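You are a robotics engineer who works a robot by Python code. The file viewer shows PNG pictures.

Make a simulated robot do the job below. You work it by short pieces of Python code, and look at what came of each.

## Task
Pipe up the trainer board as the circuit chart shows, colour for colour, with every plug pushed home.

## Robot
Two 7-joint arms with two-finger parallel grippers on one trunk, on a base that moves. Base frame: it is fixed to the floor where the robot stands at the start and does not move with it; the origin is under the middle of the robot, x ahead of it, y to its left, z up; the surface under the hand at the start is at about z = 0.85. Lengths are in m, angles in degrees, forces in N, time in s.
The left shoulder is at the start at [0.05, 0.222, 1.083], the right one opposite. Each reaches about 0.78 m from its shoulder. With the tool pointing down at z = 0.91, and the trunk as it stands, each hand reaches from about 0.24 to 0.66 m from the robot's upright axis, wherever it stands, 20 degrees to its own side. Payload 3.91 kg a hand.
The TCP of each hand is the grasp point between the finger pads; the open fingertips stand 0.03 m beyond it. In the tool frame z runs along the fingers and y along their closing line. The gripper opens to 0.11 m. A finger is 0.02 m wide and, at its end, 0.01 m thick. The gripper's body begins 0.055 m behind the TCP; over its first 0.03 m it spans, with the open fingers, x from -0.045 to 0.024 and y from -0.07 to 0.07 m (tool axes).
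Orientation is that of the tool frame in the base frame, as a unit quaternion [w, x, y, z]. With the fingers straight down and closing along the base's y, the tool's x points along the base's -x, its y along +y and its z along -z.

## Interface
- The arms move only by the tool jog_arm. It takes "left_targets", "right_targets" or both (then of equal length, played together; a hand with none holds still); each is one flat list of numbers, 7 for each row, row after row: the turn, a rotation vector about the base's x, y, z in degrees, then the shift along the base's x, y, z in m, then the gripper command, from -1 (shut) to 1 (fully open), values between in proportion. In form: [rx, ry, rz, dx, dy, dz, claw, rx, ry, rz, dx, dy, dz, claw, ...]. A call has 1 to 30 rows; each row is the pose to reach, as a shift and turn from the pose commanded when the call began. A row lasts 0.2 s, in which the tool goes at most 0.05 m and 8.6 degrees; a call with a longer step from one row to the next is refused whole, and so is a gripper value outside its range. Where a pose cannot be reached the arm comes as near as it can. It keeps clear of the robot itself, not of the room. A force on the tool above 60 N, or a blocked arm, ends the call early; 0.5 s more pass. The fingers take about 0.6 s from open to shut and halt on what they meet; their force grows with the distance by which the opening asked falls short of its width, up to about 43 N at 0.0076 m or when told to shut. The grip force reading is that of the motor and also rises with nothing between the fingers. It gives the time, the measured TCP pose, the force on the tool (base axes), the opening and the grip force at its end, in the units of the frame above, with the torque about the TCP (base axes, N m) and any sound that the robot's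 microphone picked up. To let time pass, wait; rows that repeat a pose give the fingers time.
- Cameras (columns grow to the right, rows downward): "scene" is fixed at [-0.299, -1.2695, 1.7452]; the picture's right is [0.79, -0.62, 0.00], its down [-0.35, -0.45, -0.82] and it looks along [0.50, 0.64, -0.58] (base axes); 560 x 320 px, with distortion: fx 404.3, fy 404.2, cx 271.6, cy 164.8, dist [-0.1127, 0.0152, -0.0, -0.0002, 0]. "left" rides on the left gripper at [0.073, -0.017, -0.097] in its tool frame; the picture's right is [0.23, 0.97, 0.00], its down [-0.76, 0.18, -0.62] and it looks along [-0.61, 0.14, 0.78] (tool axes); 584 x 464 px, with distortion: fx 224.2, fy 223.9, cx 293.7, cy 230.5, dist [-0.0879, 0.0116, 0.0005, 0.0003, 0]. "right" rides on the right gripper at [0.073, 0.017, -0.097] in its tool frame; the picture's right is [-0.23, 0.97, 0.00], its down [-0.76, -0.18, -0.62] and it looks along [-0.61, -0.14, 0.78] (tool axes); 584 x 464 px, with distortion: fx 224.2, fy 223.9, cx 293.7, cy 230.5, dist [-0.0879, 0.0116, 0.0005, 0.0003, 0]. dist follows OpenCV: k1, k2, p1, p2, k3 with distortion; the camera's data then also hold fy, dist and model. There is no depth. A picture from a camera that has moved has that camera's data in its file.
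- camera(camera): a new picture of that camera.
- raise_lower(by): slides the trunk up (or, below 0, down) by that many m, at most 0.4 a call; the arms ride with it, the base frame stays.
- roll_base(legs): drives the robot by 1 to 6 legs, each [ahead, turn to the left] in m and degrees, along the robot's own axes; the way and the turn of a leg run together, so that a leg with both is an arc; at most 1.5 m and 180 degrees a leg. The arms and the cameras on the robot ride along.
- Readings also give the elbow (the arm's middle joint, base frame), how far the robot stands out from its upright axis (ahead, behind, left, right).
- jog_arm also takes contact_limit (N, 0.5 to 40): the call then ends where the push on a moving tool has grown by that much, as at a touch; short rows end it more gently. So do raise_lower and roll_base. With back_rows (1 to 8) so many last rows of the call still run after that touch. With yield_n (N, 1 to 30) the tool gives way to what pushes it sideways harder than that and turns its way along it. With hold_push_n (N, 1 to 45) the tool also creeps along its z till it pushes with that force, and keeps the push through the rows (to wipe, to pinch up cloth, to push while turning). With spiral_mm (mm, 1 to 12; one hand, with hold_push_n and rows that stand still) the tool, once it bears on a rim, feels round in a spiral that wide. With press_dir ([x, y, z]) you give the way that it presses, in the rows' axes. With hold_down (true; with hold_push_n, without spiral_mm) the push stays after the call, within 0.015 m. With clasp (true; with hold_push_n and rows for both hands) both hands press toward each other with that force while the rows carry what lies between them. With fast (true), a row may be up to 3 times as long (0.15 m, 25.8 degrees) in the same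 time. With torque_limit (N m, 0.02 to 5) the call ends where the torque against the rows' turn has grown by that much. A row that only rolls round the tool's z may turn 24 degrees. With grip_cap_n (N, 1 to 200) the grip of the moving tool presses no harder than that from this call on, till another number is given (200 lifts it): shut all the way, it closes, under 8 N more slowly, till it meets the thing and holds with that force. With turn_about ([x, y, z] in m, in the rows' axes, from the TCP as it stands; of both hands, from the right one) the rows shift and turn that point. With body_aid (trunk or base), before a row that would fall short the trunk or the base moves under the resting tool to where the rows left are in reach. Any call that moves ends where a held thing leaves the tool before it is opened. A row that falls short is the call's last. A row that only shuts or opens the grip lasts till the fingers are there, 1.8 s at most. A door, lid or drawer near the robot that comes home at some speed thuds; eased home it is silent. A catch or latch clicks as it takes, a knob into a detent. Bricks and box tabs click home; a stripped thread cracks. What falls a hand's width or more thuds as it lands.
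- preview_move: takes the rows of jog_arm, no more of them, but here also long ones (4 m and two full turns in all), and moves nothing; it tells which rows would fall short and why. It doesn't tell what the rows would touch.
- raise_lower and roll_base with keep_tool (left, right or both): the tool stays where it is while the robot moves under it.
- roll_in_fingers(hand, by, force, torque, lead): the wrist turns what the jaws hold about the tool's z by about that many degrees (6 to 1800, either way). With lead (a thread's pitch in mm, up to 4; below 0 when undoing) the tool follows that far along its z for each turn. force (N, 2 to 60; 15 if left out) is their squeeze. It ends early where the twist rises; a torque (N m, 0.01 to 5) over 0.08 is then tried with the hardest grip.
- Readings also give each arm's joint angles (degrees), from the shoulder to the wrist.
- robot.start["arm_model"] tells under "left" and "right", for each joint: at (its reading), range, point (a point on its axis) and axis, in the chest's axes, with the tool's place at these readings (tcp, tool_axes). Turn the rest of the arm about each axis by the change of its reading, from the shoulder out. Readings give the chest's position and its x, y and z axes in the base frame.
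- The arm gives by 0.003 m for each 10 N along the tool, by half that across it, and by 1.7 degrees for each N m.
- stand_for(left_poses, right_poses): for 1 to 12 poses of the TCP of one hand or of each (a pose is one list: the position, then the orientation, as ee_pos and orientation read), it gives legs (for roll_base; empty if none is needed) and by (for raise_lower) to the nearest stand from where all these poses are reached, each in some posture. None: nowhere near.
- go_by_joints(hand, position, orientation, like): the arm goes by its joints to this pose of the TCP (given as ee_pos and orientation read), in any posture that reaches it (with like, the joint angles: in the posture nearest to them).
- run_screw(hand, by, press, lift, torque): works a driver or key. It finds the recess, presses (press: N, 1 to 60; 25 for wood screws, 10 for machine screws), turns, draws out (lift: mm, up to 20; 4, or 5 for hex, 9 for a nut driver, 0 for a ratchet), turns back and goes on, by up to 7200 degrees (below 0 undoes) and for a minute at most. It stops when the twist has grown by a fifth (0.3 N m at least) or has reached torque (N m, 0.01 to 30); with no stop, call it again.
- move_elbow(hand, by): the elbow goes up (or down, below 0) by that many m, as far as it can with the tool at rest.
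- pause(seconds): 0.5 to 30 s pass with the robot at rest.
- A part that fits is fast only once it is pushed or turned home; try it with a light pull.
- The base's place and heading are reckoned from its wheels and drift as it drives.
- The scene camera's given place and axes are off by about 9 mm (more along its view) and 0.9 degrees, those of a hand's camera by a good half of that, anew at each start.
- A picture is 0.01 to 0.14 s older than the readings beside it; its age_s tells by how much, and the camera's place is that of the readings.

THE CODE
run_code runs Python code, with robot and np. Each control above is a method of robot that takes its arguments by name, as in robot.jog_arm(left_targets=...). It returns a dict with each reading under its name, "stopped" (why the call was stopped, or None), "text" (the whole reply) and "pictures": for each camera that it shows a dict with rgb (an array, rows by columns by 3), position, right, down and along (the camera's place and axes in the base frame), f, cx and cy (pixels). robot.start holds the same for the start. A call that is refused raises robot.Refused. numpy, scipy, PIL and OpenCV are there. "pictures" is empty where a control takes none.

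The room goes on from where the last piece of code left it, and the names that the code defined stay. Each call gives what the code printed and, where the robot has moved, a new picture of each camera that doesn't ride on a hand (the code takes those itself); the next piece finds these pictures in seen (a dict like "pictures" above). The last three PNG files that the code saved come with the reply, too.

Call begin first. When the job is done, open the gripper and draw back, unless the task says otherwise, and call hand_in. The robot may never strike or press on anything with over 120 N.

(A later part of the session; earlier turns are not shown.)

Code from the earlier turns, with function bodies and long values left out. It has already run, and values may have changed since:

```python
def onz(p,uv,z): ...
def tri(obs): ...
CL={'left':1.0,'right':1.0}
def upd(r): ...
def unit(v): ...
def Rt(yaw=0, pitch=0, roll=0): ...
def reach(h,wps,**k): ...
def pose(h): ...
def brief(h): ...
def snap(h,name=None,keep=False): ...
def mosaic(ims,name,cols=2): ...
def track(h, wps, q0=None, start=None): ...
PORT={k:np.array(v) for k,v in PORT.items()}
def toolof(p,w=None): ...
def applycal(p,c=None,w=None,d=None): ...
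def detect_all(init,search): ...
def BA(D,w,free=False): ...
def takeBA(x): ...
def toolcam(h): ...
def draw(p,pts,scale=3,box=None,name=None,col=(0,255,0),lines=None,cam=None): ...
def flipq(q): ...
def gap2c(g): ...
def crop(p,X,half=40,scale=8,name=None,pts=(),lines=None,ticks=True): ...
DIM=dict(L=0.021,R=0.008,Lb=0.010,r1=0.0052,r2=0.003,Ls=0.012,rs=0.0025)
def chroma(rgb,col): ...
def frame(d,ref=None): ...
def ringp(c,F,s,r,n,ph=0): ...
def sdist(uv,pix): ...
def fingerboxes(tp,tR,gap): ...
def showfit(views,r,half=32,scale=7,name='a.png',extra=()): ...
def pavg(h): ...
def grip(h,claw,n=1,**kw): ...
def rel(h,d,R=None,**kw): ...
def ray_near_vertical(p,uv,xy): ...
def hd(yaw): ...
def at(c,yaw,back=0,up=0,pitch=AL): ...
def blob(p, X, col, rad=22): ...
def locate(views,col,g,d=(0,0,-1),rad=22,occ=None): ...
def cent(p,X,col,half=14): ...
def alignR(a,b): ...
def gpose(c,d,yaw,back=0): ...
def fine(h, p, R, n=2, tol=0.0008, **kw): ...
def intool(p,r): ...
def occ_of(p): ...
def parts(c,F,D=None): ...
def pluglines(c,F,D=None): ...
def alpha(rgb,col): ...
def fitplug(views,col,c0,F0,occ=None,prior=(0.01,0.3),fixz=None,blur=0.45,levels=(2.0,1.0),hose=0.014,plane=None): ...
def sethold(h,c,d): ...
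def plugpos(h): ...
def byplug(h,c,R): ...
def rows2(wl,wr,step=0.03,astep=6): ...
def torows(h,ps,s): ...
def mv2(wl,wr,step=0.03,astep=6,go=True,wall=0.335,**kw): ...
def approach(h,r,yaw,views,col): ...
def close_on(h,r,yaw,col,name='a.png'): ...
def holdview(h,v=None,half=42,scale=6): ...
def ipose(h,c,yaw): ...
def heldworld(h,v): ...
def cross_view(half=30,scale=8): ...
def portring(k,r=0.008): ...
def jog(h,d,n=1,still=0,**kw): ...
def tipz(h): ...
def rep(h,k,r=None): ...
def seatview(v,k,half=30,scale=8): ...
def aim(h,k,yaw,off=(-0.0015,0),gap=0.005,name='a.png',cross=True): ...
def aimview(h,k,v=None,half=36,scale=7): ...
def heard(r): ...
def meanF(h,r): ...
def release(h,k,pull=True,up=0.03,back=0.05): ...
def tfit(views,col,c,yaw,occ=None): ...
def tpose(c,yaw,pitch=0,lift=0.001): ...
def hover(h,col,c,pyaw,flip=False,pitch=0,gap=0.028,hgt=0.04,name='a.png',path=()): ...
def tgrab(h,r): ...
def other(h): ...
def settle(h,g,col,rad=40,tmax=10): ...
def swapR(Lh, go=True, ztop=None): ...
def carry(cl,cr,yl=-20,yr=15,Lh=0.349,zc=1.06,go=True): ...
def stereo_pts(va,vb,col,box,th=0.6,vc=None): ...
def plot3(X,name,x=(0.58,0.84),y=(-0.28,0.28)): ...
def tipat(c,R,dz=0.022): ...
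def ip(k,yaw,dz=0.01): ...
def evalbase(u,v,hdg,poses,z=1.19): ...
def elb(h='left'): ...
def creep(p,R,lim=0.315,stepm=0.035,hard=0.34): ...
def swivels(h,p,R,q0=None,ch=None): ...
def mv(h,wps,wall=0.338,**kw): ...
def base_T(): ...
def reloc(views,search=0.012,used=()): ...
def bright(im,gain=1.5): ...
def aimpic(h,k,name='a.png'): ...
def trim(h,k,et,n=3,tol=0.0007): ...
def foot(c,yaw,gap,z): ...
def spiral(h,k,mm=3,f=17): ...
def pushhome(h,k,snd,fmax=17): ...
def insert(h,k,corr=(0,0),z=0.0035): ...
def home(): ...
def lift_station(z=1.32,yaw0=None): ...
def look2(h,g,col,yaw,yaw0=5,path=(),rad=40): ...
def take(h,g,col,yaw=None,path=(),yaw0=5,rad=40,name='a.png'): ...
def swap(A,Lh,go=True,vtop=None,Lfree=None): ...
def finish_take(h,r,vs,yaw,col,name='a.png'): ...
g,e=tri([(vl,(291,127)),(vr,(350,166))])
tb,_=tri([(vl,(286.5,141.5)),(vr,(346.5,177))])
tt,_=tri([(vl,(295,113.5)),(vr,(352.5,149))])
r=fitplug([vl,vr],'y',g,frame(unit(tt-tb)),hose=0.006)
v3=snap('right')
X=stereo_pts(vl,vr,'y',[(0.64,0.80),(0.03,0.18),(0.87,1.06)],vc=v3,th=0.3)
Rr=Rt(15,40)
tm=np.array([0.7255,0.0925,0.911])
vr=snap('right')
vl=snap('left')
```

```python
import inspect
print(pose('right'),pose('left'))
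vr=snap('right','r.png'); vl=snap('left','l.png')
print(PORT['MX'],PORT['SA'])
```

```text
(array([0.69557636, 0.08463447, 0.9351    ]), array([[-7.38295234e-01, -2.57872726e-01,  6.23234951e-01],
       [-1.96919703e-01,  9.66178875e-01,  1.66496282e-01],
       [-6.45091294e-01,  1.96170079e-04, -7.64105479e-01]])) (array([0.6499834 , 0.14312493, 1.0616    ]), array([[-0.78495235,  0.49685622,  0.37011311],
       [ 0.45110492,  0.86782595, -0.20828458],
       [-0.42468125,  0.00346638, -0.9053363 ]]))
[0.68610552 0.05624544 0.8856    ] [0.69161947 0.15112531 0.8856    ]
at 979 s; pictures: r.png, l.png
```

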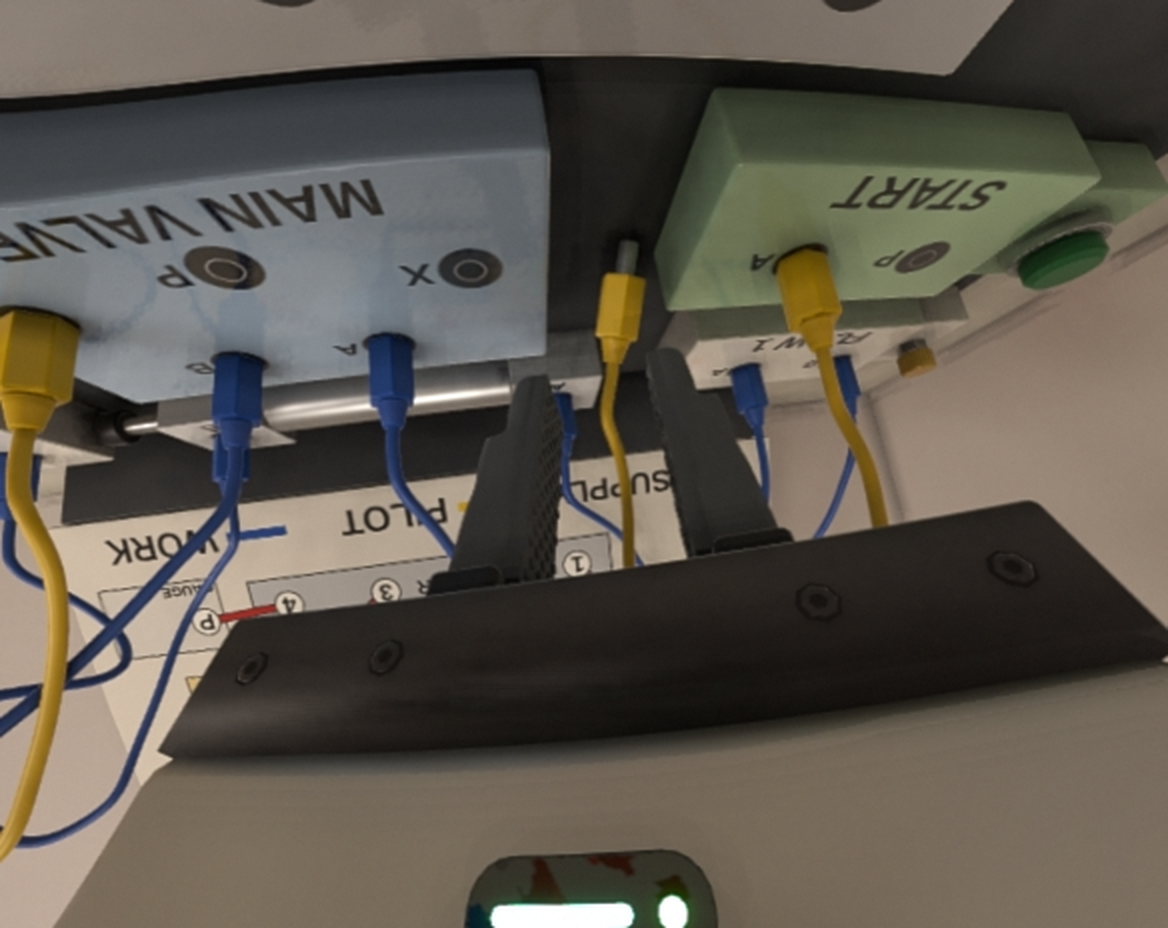

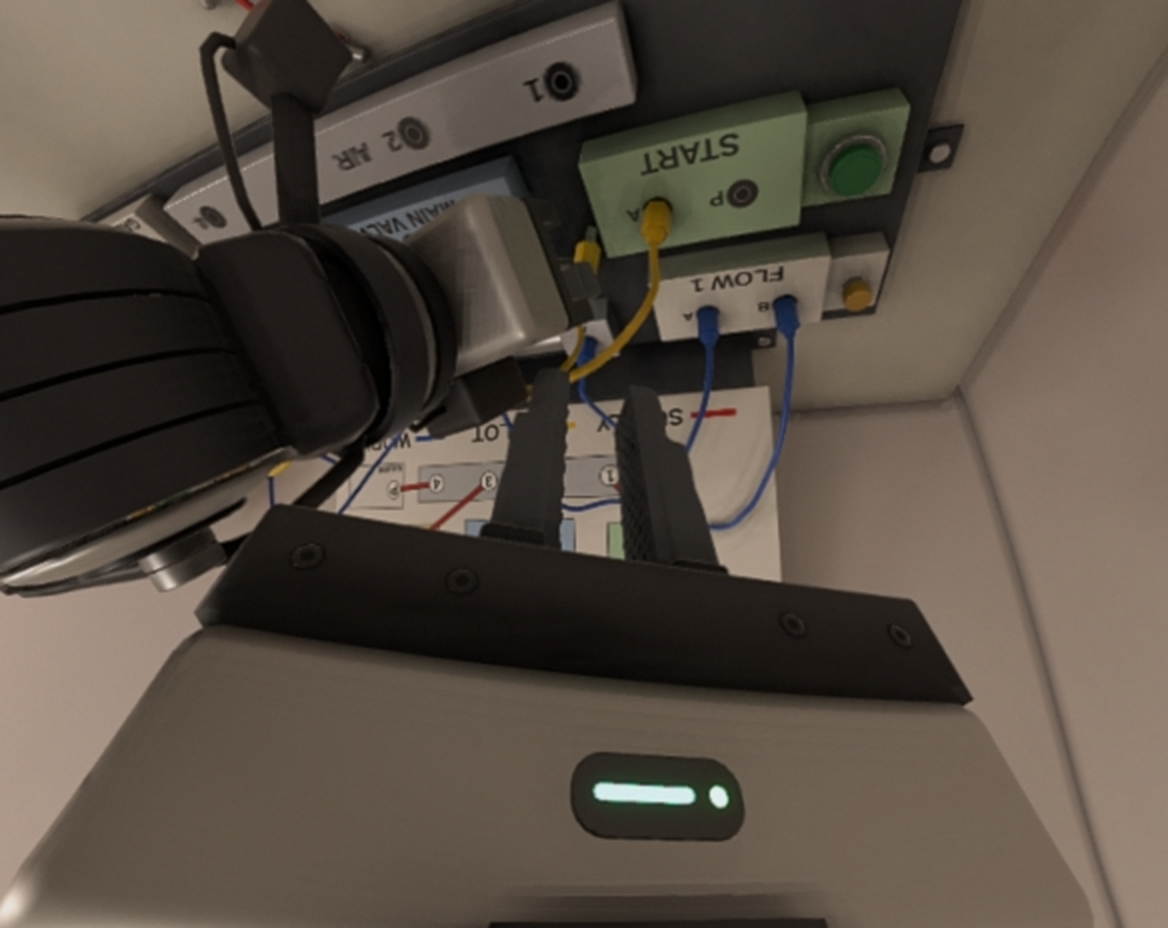

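```python
r=locate([vr,vl],'y',np.array([0.715,0.101,0.882]),d=(-0.3,0.2,-0.93))
showfit([vr,vl],r,half=40,scale=7)
```

```text
plug [0.7163 0.1017 0.883 ] d [-0.436  0.232 -0.869] tilt 29.6 err 0.241
at 979 s; pictures: a.png
```

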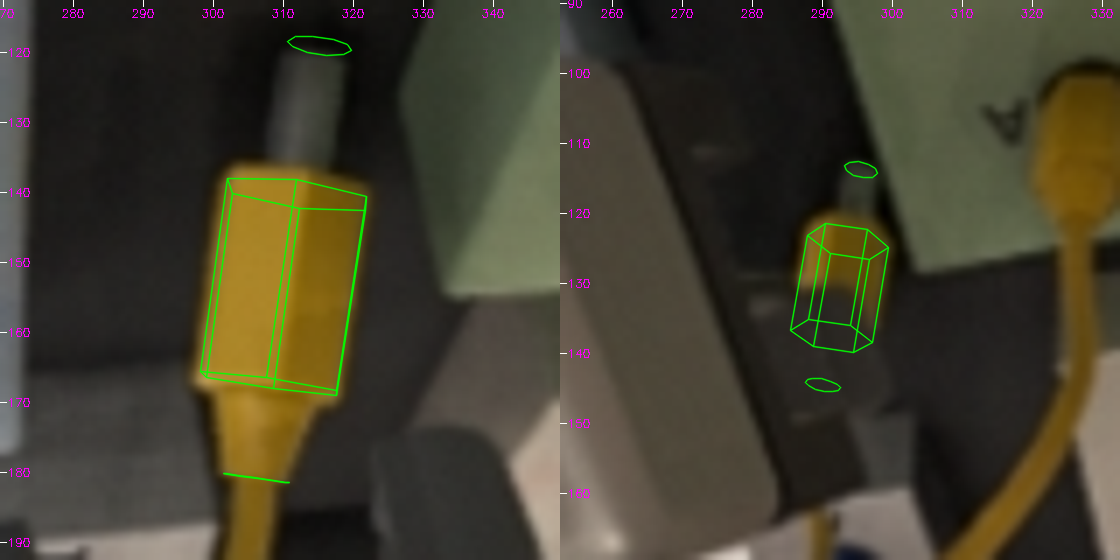

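```python
print(DIM)
Rr=Rt(15,40); tm=np.array([0.7305,0.0955,0.9085])
p,R=tipat(tm,Rr,0.03)
mv('right',(p,R),step=0.005,contact_limit=3)
vr=snap('right'); vl=snap('left')
mosaic([crop(vr,tm,60,5),crop(vl,tm,60,5)],'a.png')
```

```text
{'L': 0.019, 'R': 0.0074, 'Lb': 0.009, 'r1': 0.005, 'r2': 0.0032, 'Ls': 0.012, 'rs': 0.003, 'ch': 0.0015, 'rc': 0.0058}
right p [0.7111 0.0902 0.9306] z [ 0.62  0.17 -0.76] y [-0.26  0.97  0.  ] F [ 0.1  0.1 -0.2] gap 0.0282 gf 0.1 J [83, 2, -106, 63, 48, -63, 86] elb [ 0.54 -0.21  1.16] stop None
at 980 s; pictures: scene, a.png
```

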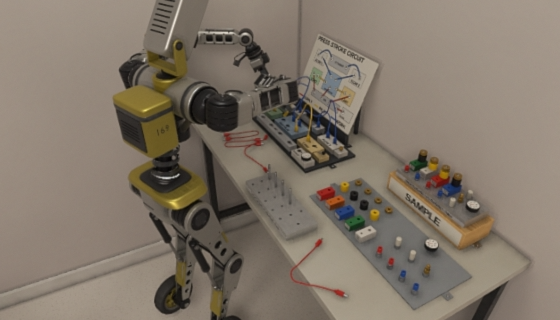

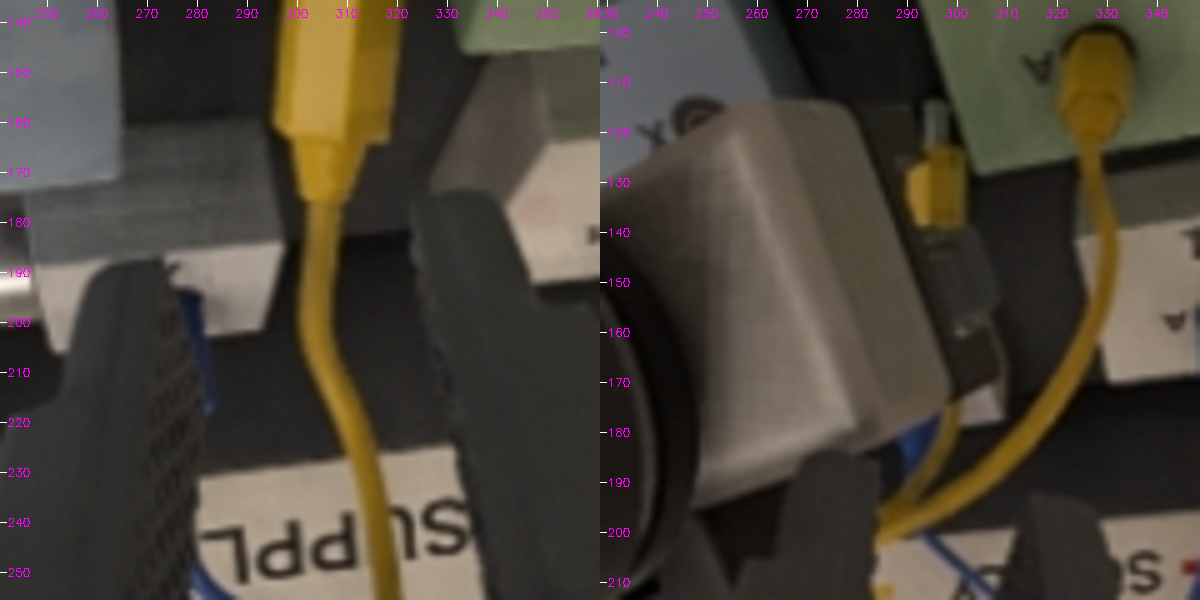

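```python
jog('right',0.0065*hd(15)+[0,0,0.001],2,1,contact_limit=3)
grip('right',-1,6,grip_cap_n=18)
vr=snap('right'); vl=snap('left')
mosaic([crop(vr,tm,75,4),crop(vl,tm,75,4)],'a.png')
```

```text
right p [0.7199 0.0915 0.933 ] z [ 0.62  0.17 -0.77] y [-0.26  0.97  0.  ] F [-0.8  0.2  0.1] gap 0.0001 gf 0.2 J [83, 1, -105, 61, 49, -62, 84] elb [ 0.54 -0.21  1.16] stop None
at 984 s; pictures: scene, a.png
```

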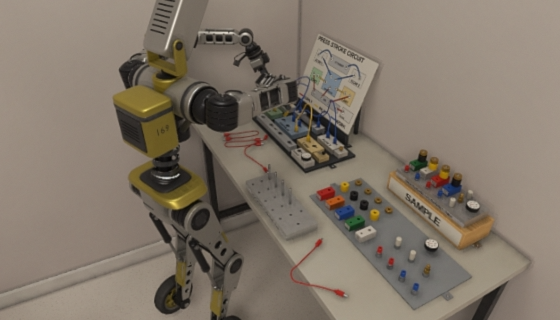

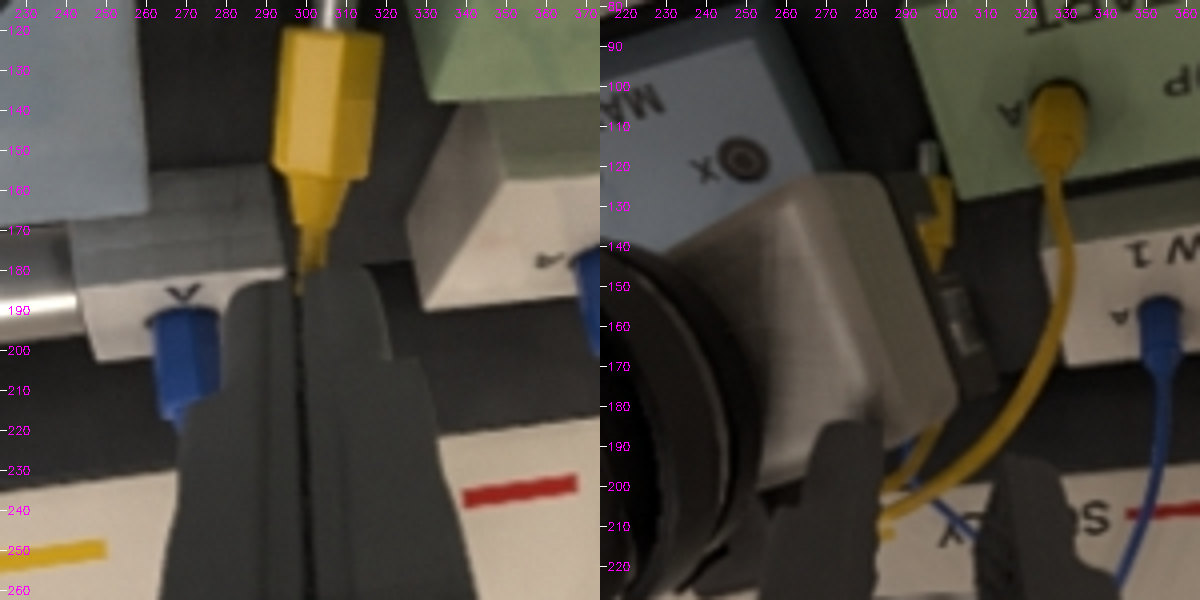

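```python
grip('right',gap2c(0.026),3,grip_cap_n=200)
vr=snap('right'); vl=snap('left','l.png')
r=locate([vr,vl],'y',np.array([0.718,0.101,0.882]),d=(-0.45,0.2,-0.87))
showfit([vr,vl],r,half=50,scale=6)
print(pose('right')[0]+pose('right')[1]@[0,0,0.03]); brief('left')
```

```text
right p [0.7199 0.0916 0.9327] z [ 0.62  0.17 -0.77] y [-0.26  0.97  0.  ] F [-0.3 -0.3 -0.5] gap 0.0261 gf 0.0 J [83, 1, -105, 61, 49, -62, 84] elb [ 0.54 -0.21  1.16] stop None
plug [0.7343 0.1037 0.8613] d [-0.668  0.37  -0.646] tilt 49.8 err 0.292
[0.73853132 0.09671046 0.90972995]
left p [0.65   0.143  1.0617] z [ 0.37 -0.21 -0.91] y [0.5  0.87 0.  ] F [-0.4 -0.3  0.6] gap 0.0187 gf 0.1 J [99, 28, -99, 77, 100, -62, -4] elb [0.31 0.29 1.24] stop None
at 988 s; pictures: scene, l.png, a.png
```

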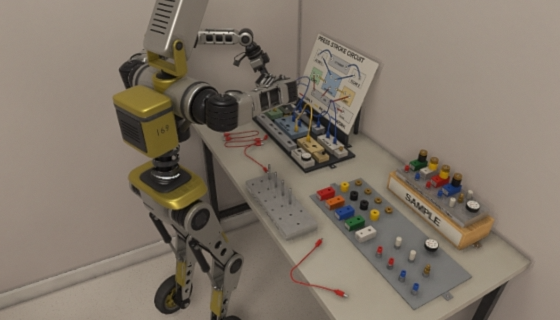

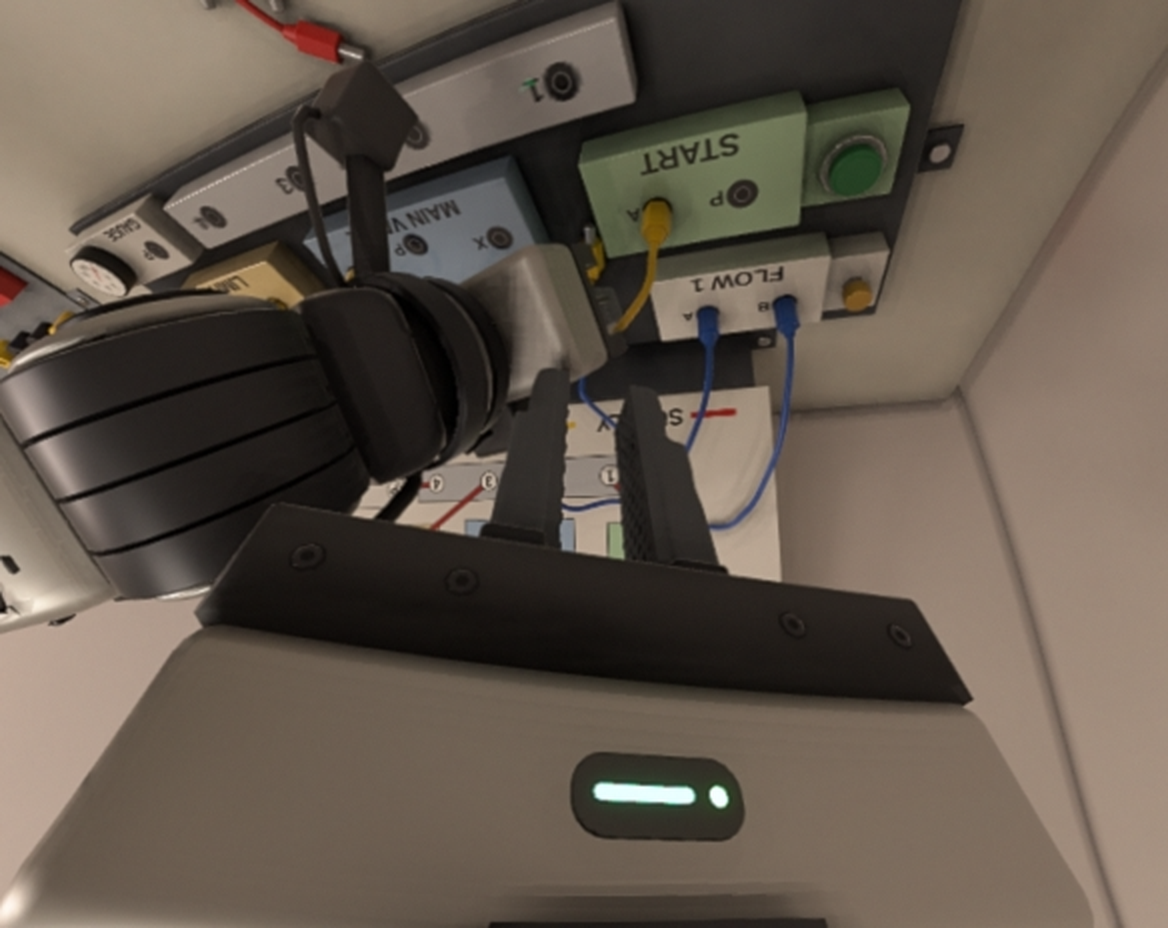

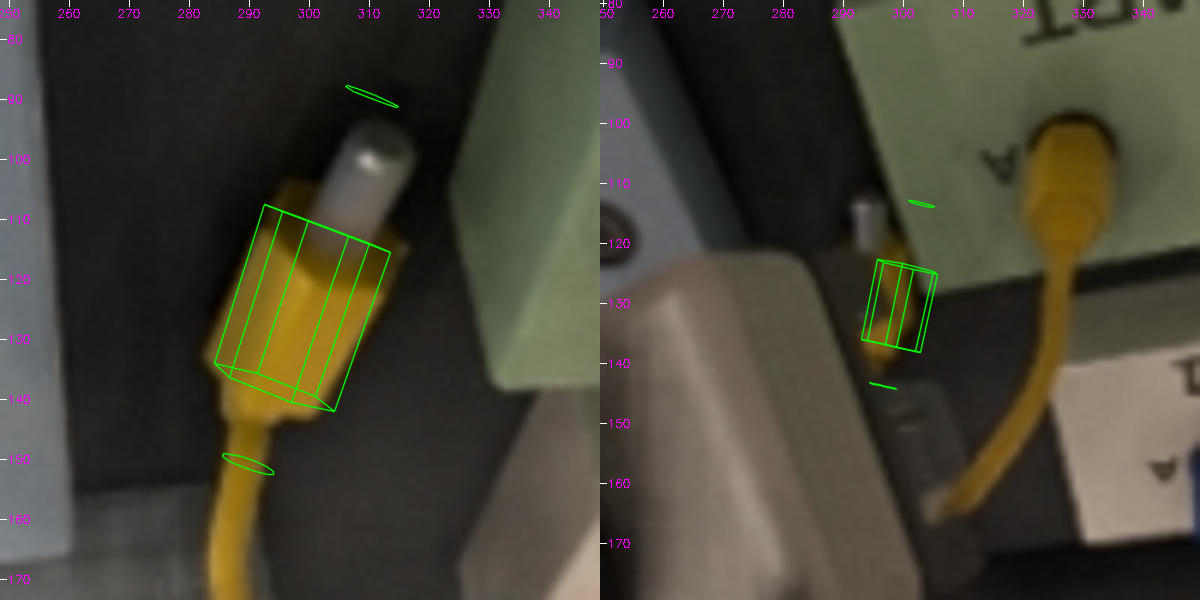

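```python
v0=vr
p,R=pose('right')
mv('right',(p-0.04*R[:,2]-0.01*hd(15),R),step=0.008,contact_limit=3)
upd(robot.pause(seconds=0.5))
v1=snap('right','r.png'); v2=snap('left','l.png')
```

```text
right p [0.7134 0.0882 0.9353] z [ 0.62  0.17 -0.77] y [-0.26  0.97  0.  ] F [ 0.  -0.6 -1. ] gap 0.0261 gf 0.2 J [84, 2, -106, 64, 50, -63, 86] elb [ 0.55 -0.21  1.17] stop stopped in row 2 (right hand): the force on the tool changed by as much as was asked (hand on the other arm); the commanded pose now lies on the row's line, as far along as the tool got
at 989 s; pictures: scene, r.png, l.png
```

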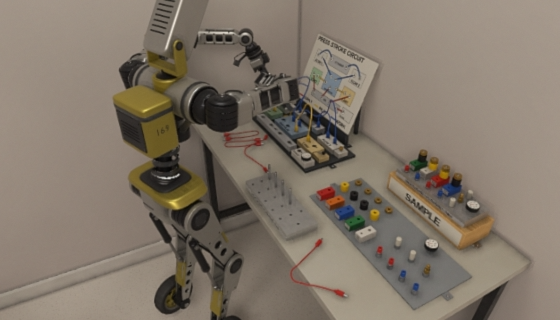

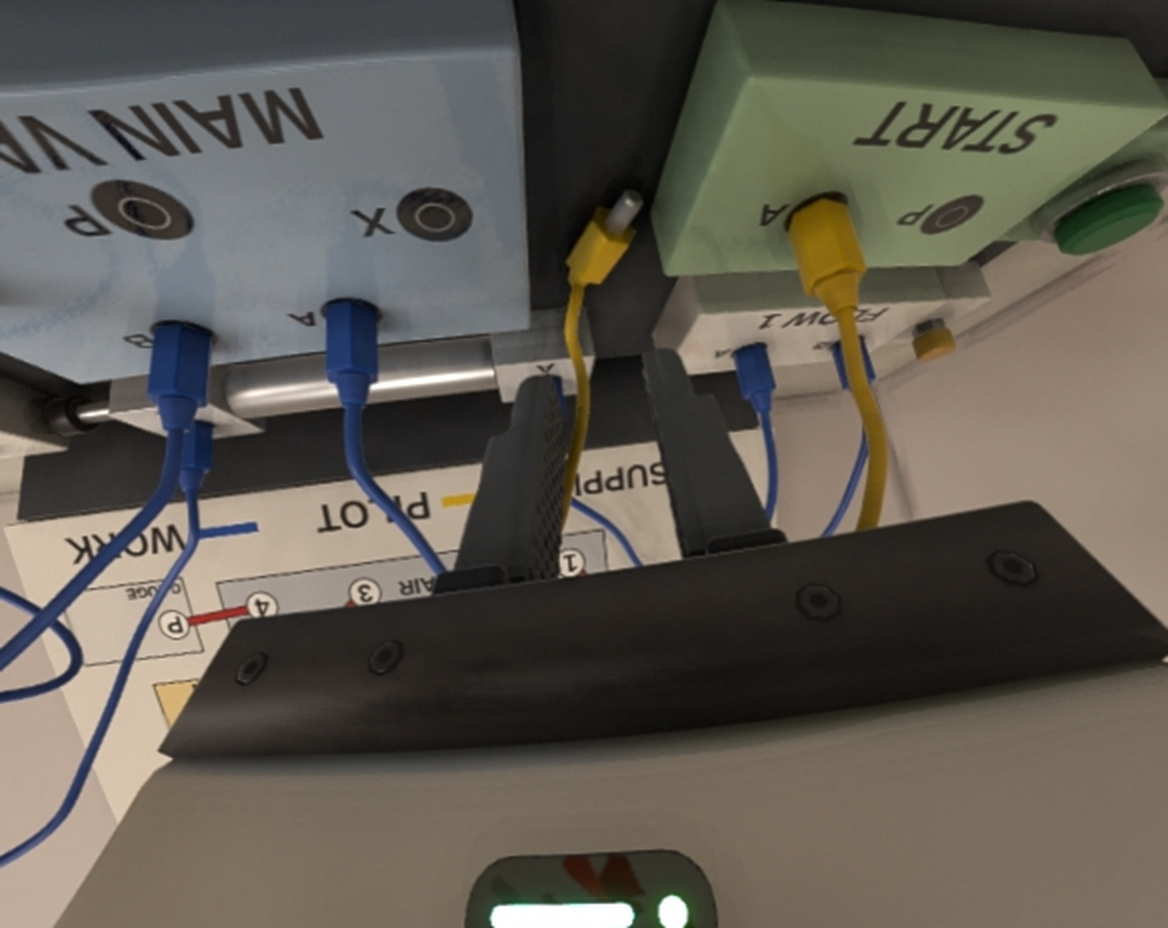

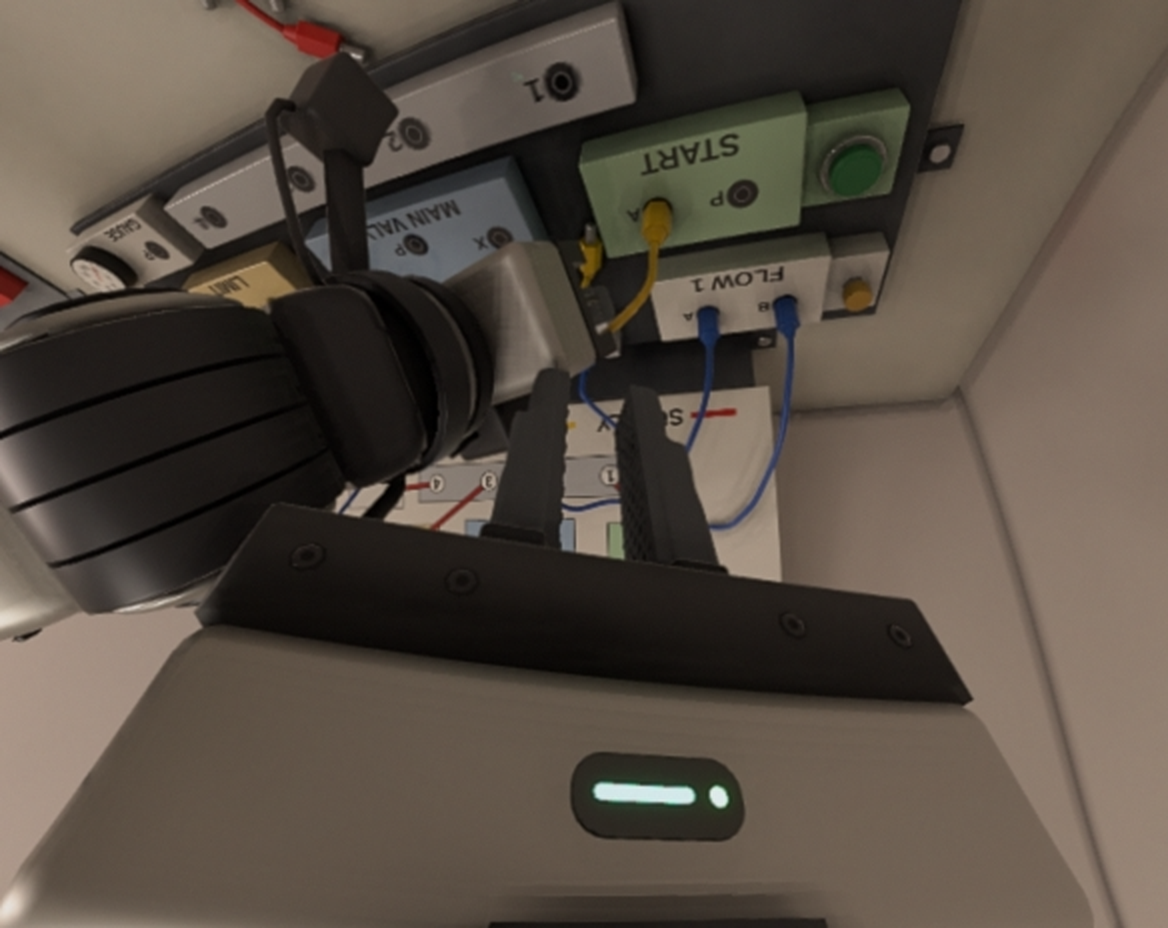

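```python
p,R=pose('left')
mv('left',(p+[-0.005,0.025,0.05],R),step=0.01,contact_limit=4)
p,R=pose('right')
mv('right',(p-0.035*R[:,2]-0.01*hd(15),R),step=0.008,contact_limit=3)
upd(robot.pause(seconds=0.5))
v1=snap('right','r.png'); v2=snap('left','l.png')
```

```text
left p [0.644  0.1691 1.1112] z [ 0.37 -0.21 -0.9 ] y [0.49 0.87 0.  ] F [0.6 0.1 0.2] gap 0.0187 gf 0.1 J [102, 30, -95, 75, 103, -69, -8] elb [0.3  0.3  1.26] stop None
right p [0.6813 0.0809 0.9643] z [ 0.62  0.17 -0.76] y [-0.26  0.97  0.  ] F [ 0.4  0.1 -0.5] gap 0.0261 gf 0.0 J [87, 5, -105, 75, 50, -70, 90] elb [ 0.56 -0.23  1.19] stop None
at 995 s; pictures: scene, r.png, l.png
```

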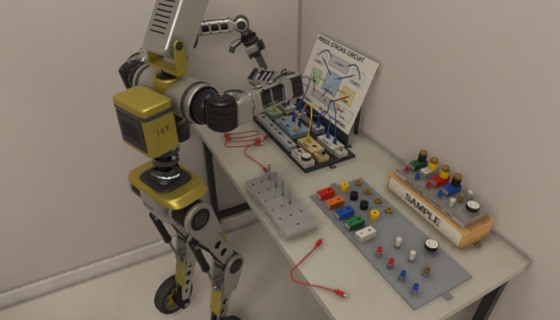

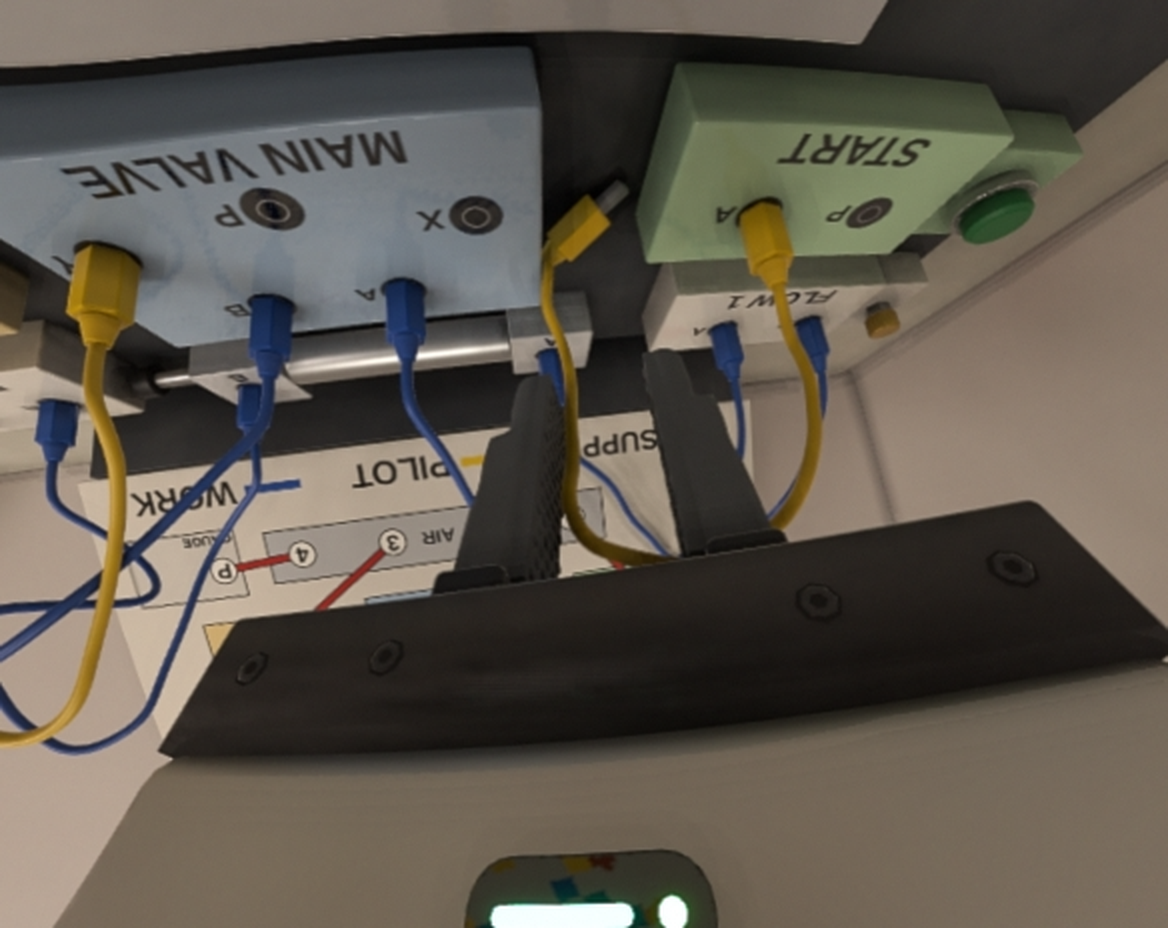

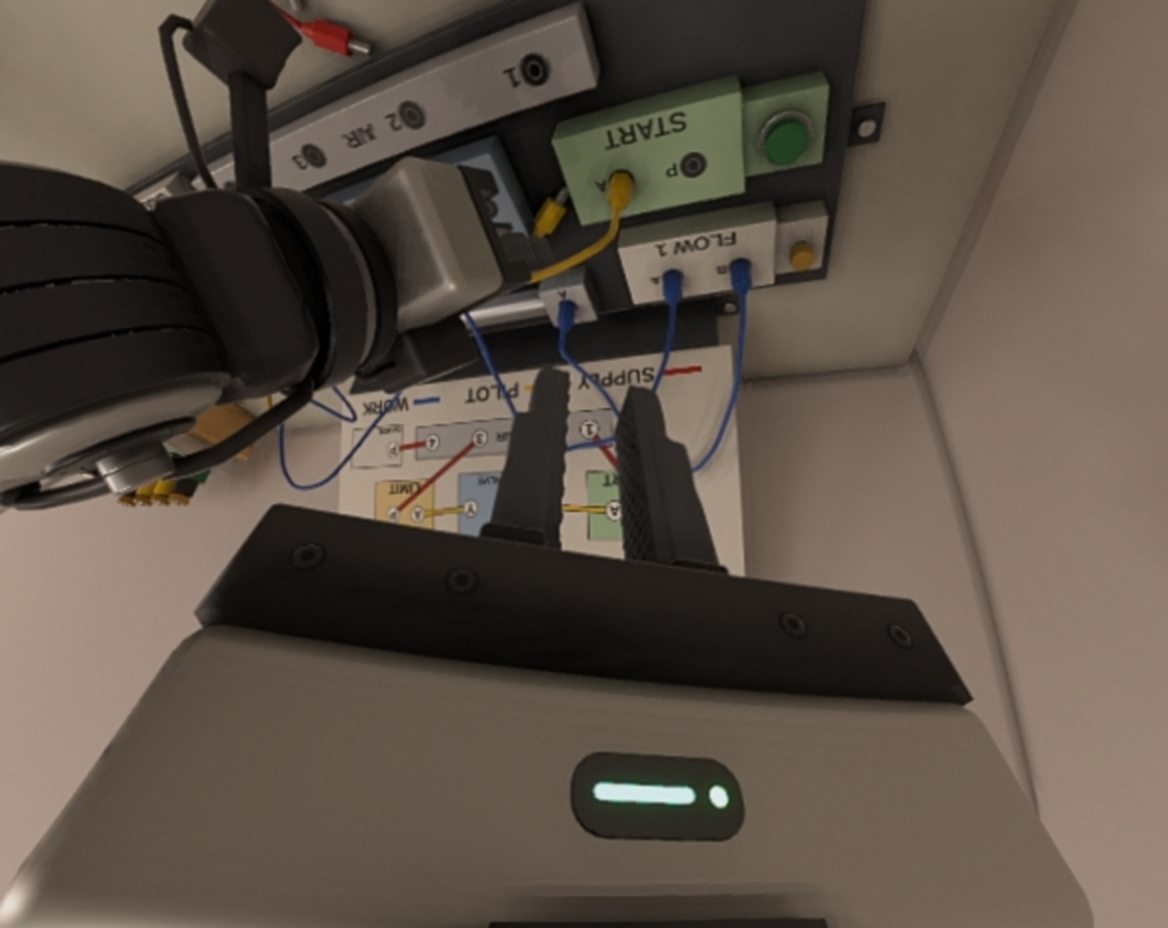

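```python
jog('right',0.004*hd(15-90),1,1,contact_limit=3)
grip('right',-1,6,grip_cap_n=12)
v1=snap('right','r.png'); v2=snap('left','l.png')
```

```text
right p [0.6803 0.0789 0.9635] z [ 0.62  0.17 -0.77] y [-0.26  0.96  0.  ] F [-0.5 -0.2 -0.7] gap 0.0039 gf 14.0 J [88, 6, -105, 76, 49, -70, 90] elb [ 0.55 -0.23  1.18] stop None
at 998 s; pictures: scene, r.png, l.png
```

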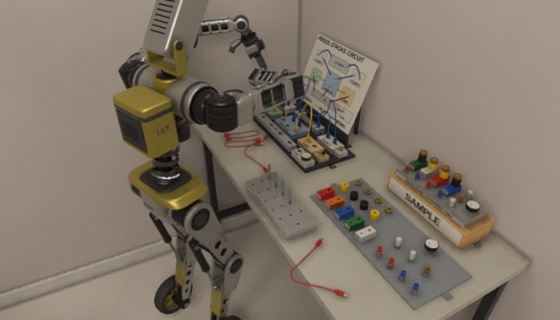

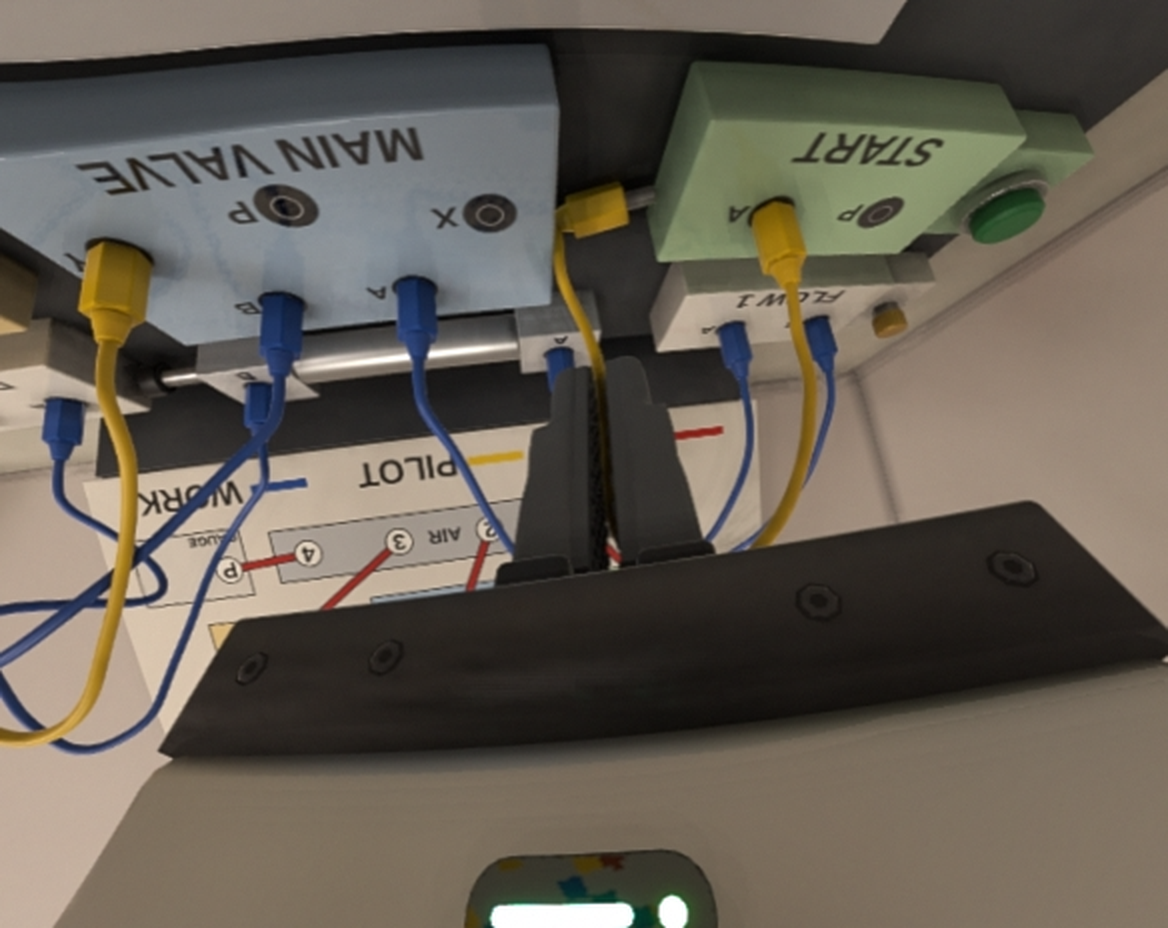

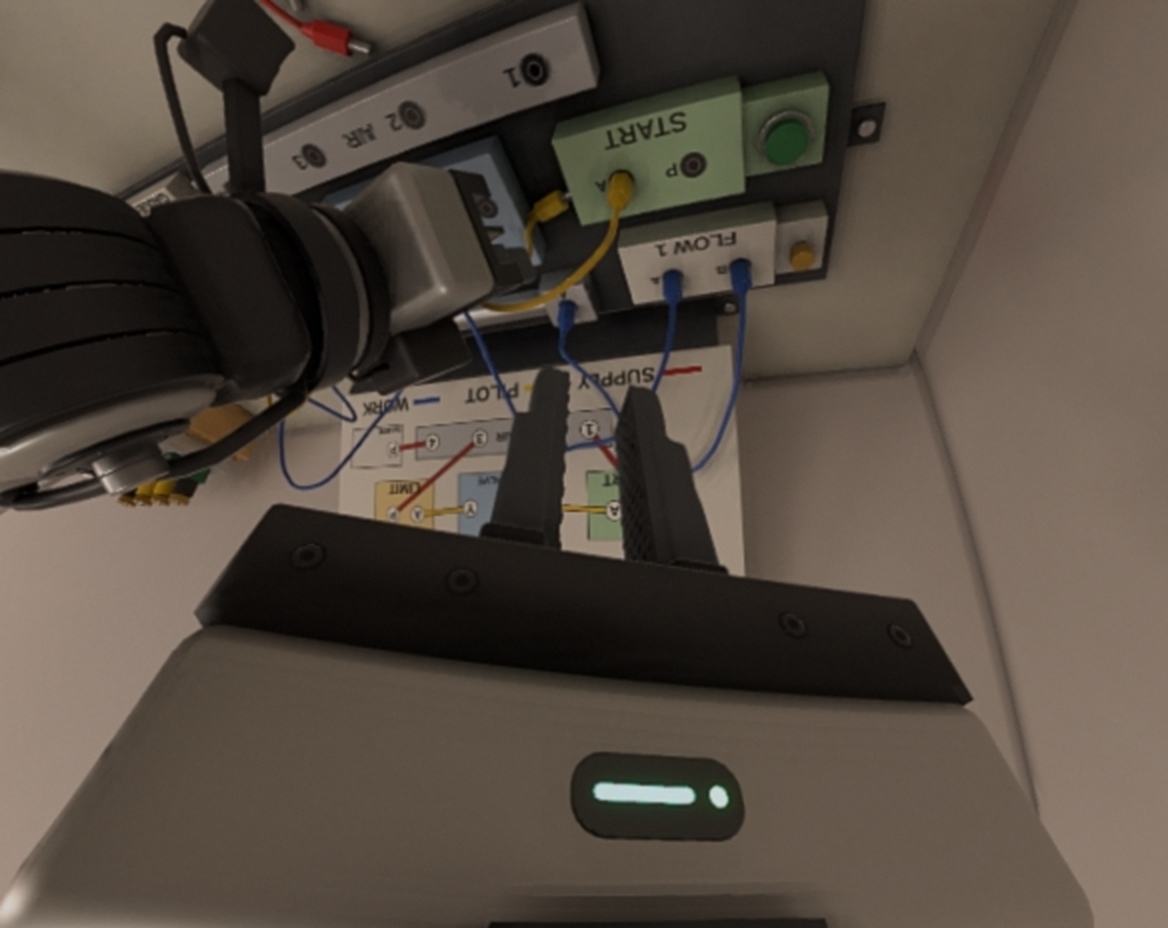

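```python
for tgt in [([0.63,0.215,1.12],Rt(-35,25)),([0.62,0.235,1.03],Rt(-40,35)),([0.64,0.235,1.0],Rt(-50,45)),([0.66,0.24,1.0],Rt(-60,50))]:
    print(reach('left',[([0.63,0.215,1.12],Rt(-35,25)),tgt])[0], np.round(track('left',[tgt])[-1][1][3],3) if True else '')
```

```text
True [0.283 0.315 1.256]
True [0.25  0.341 1.198]
True [0.266 0.327 1.158]
True [0.31  0.291 1.149]
at 998 s; pictures: scene
```

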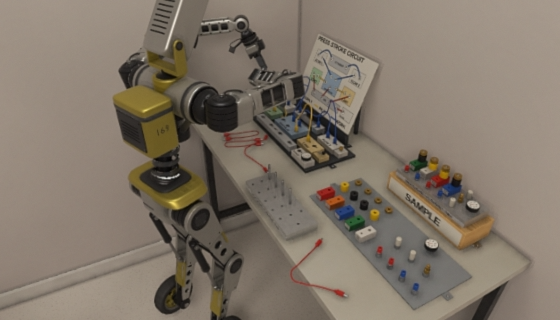

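```python
mv('left',[([0.645,0.21,1.10],Rt(-38,30)),([0.66,0.215,1.0],Rt(-45,40))],step=0.015,contact_limit=4)
jog('right',[0,0.006,0.03],6,1,contact_limit=2); brief('right')
upd(robot.pause(seconds=0.7))
v1=snap('right','r.png'); v2=snap('left','l.png')
```

```text
left p [0.6626 0.2132 0.9999] z [ 0.45 -0.46 -0.77] y [ 0.71  0.71 -0.  ] F [ 0.2  0.1 -0.3] gap 0.0187 gf 0.0 J [83, 34, -89, 63, 115, -55, -48] elb [0.29 0.31 1.17] stop None
right p [0.6822 0.0853 0.994 ] z [ 0.62  0.17 -0.77] y [-0.26  0.97  0.  ] F [-0.4 -0.1 -1.3] gap 0.0039 gf 13.8 J [90, 6, -103, 76, 52, -72, 88] elb [ 0.55 -0.23  1.2 ] stop None
at 1007 s; pictures: scene, r.png, l.png
```

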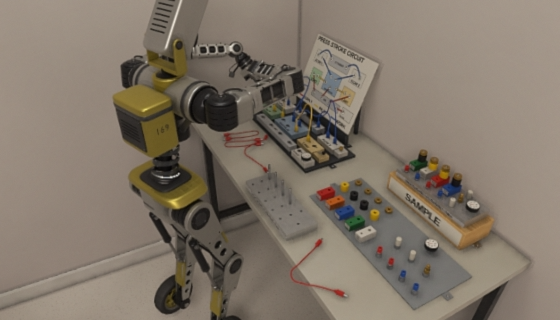

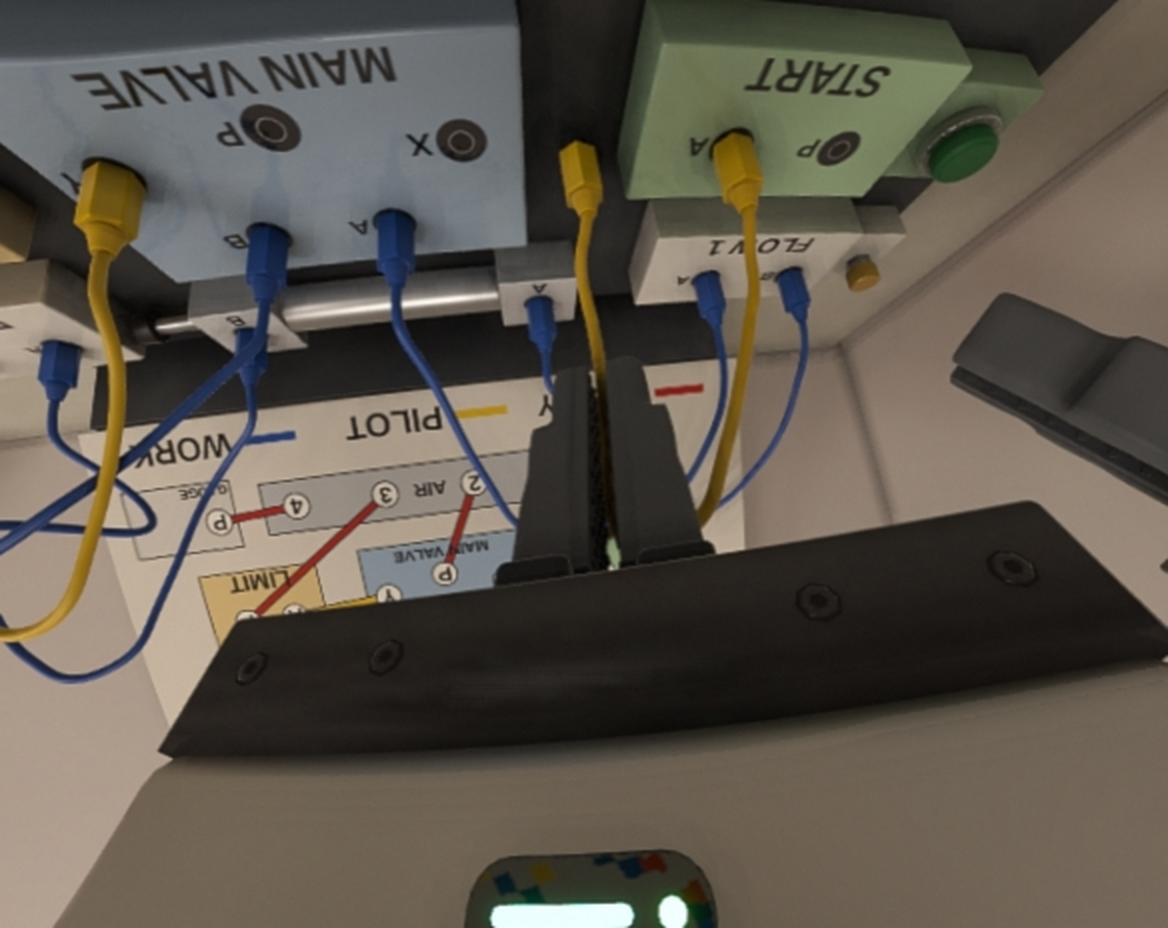

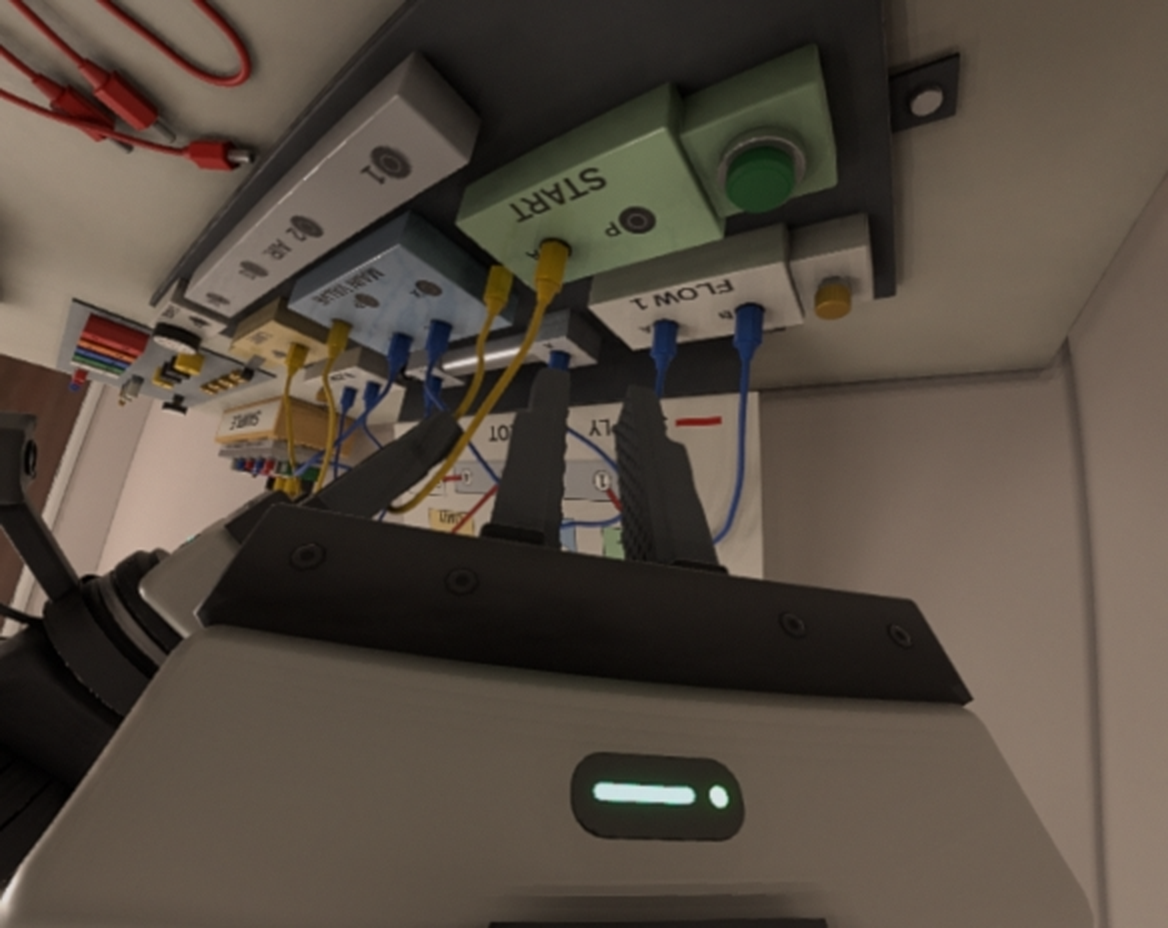

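```python
g,e=tri([(v1,(290,88)),(v2,(249,143))]); print(g,e)
r=locate([v1,v2],'y',g,d=(0.1,0,-1),rad=12)
showfit([v1,v2],r,half=40,scale=7)
for a,b in [((291,120),(244,165)),((296,160),(238,190))]:
    print(tri([(v1,a),(v2,b)]))
```

```text
[0.70520818 0.09722073 0.8842564 ] [array([-0. , -0.1]), array([0. , 0.1])]
plug [0.7048 0.0974 0.8831] d [-0.014  0.054 -0.998] tilt 3.2 err 0.116
(array([0.70774458, 0.09422581, 0.91094752]), [array([-0. , -0.1]), array([0. , 0.1])])
(array([0.70859639, 0.09307038, 0.94214362]), [array([-0.1, -1.1]), array([0.1, 0.7])])
at 1007 s; pictures: a.png
```

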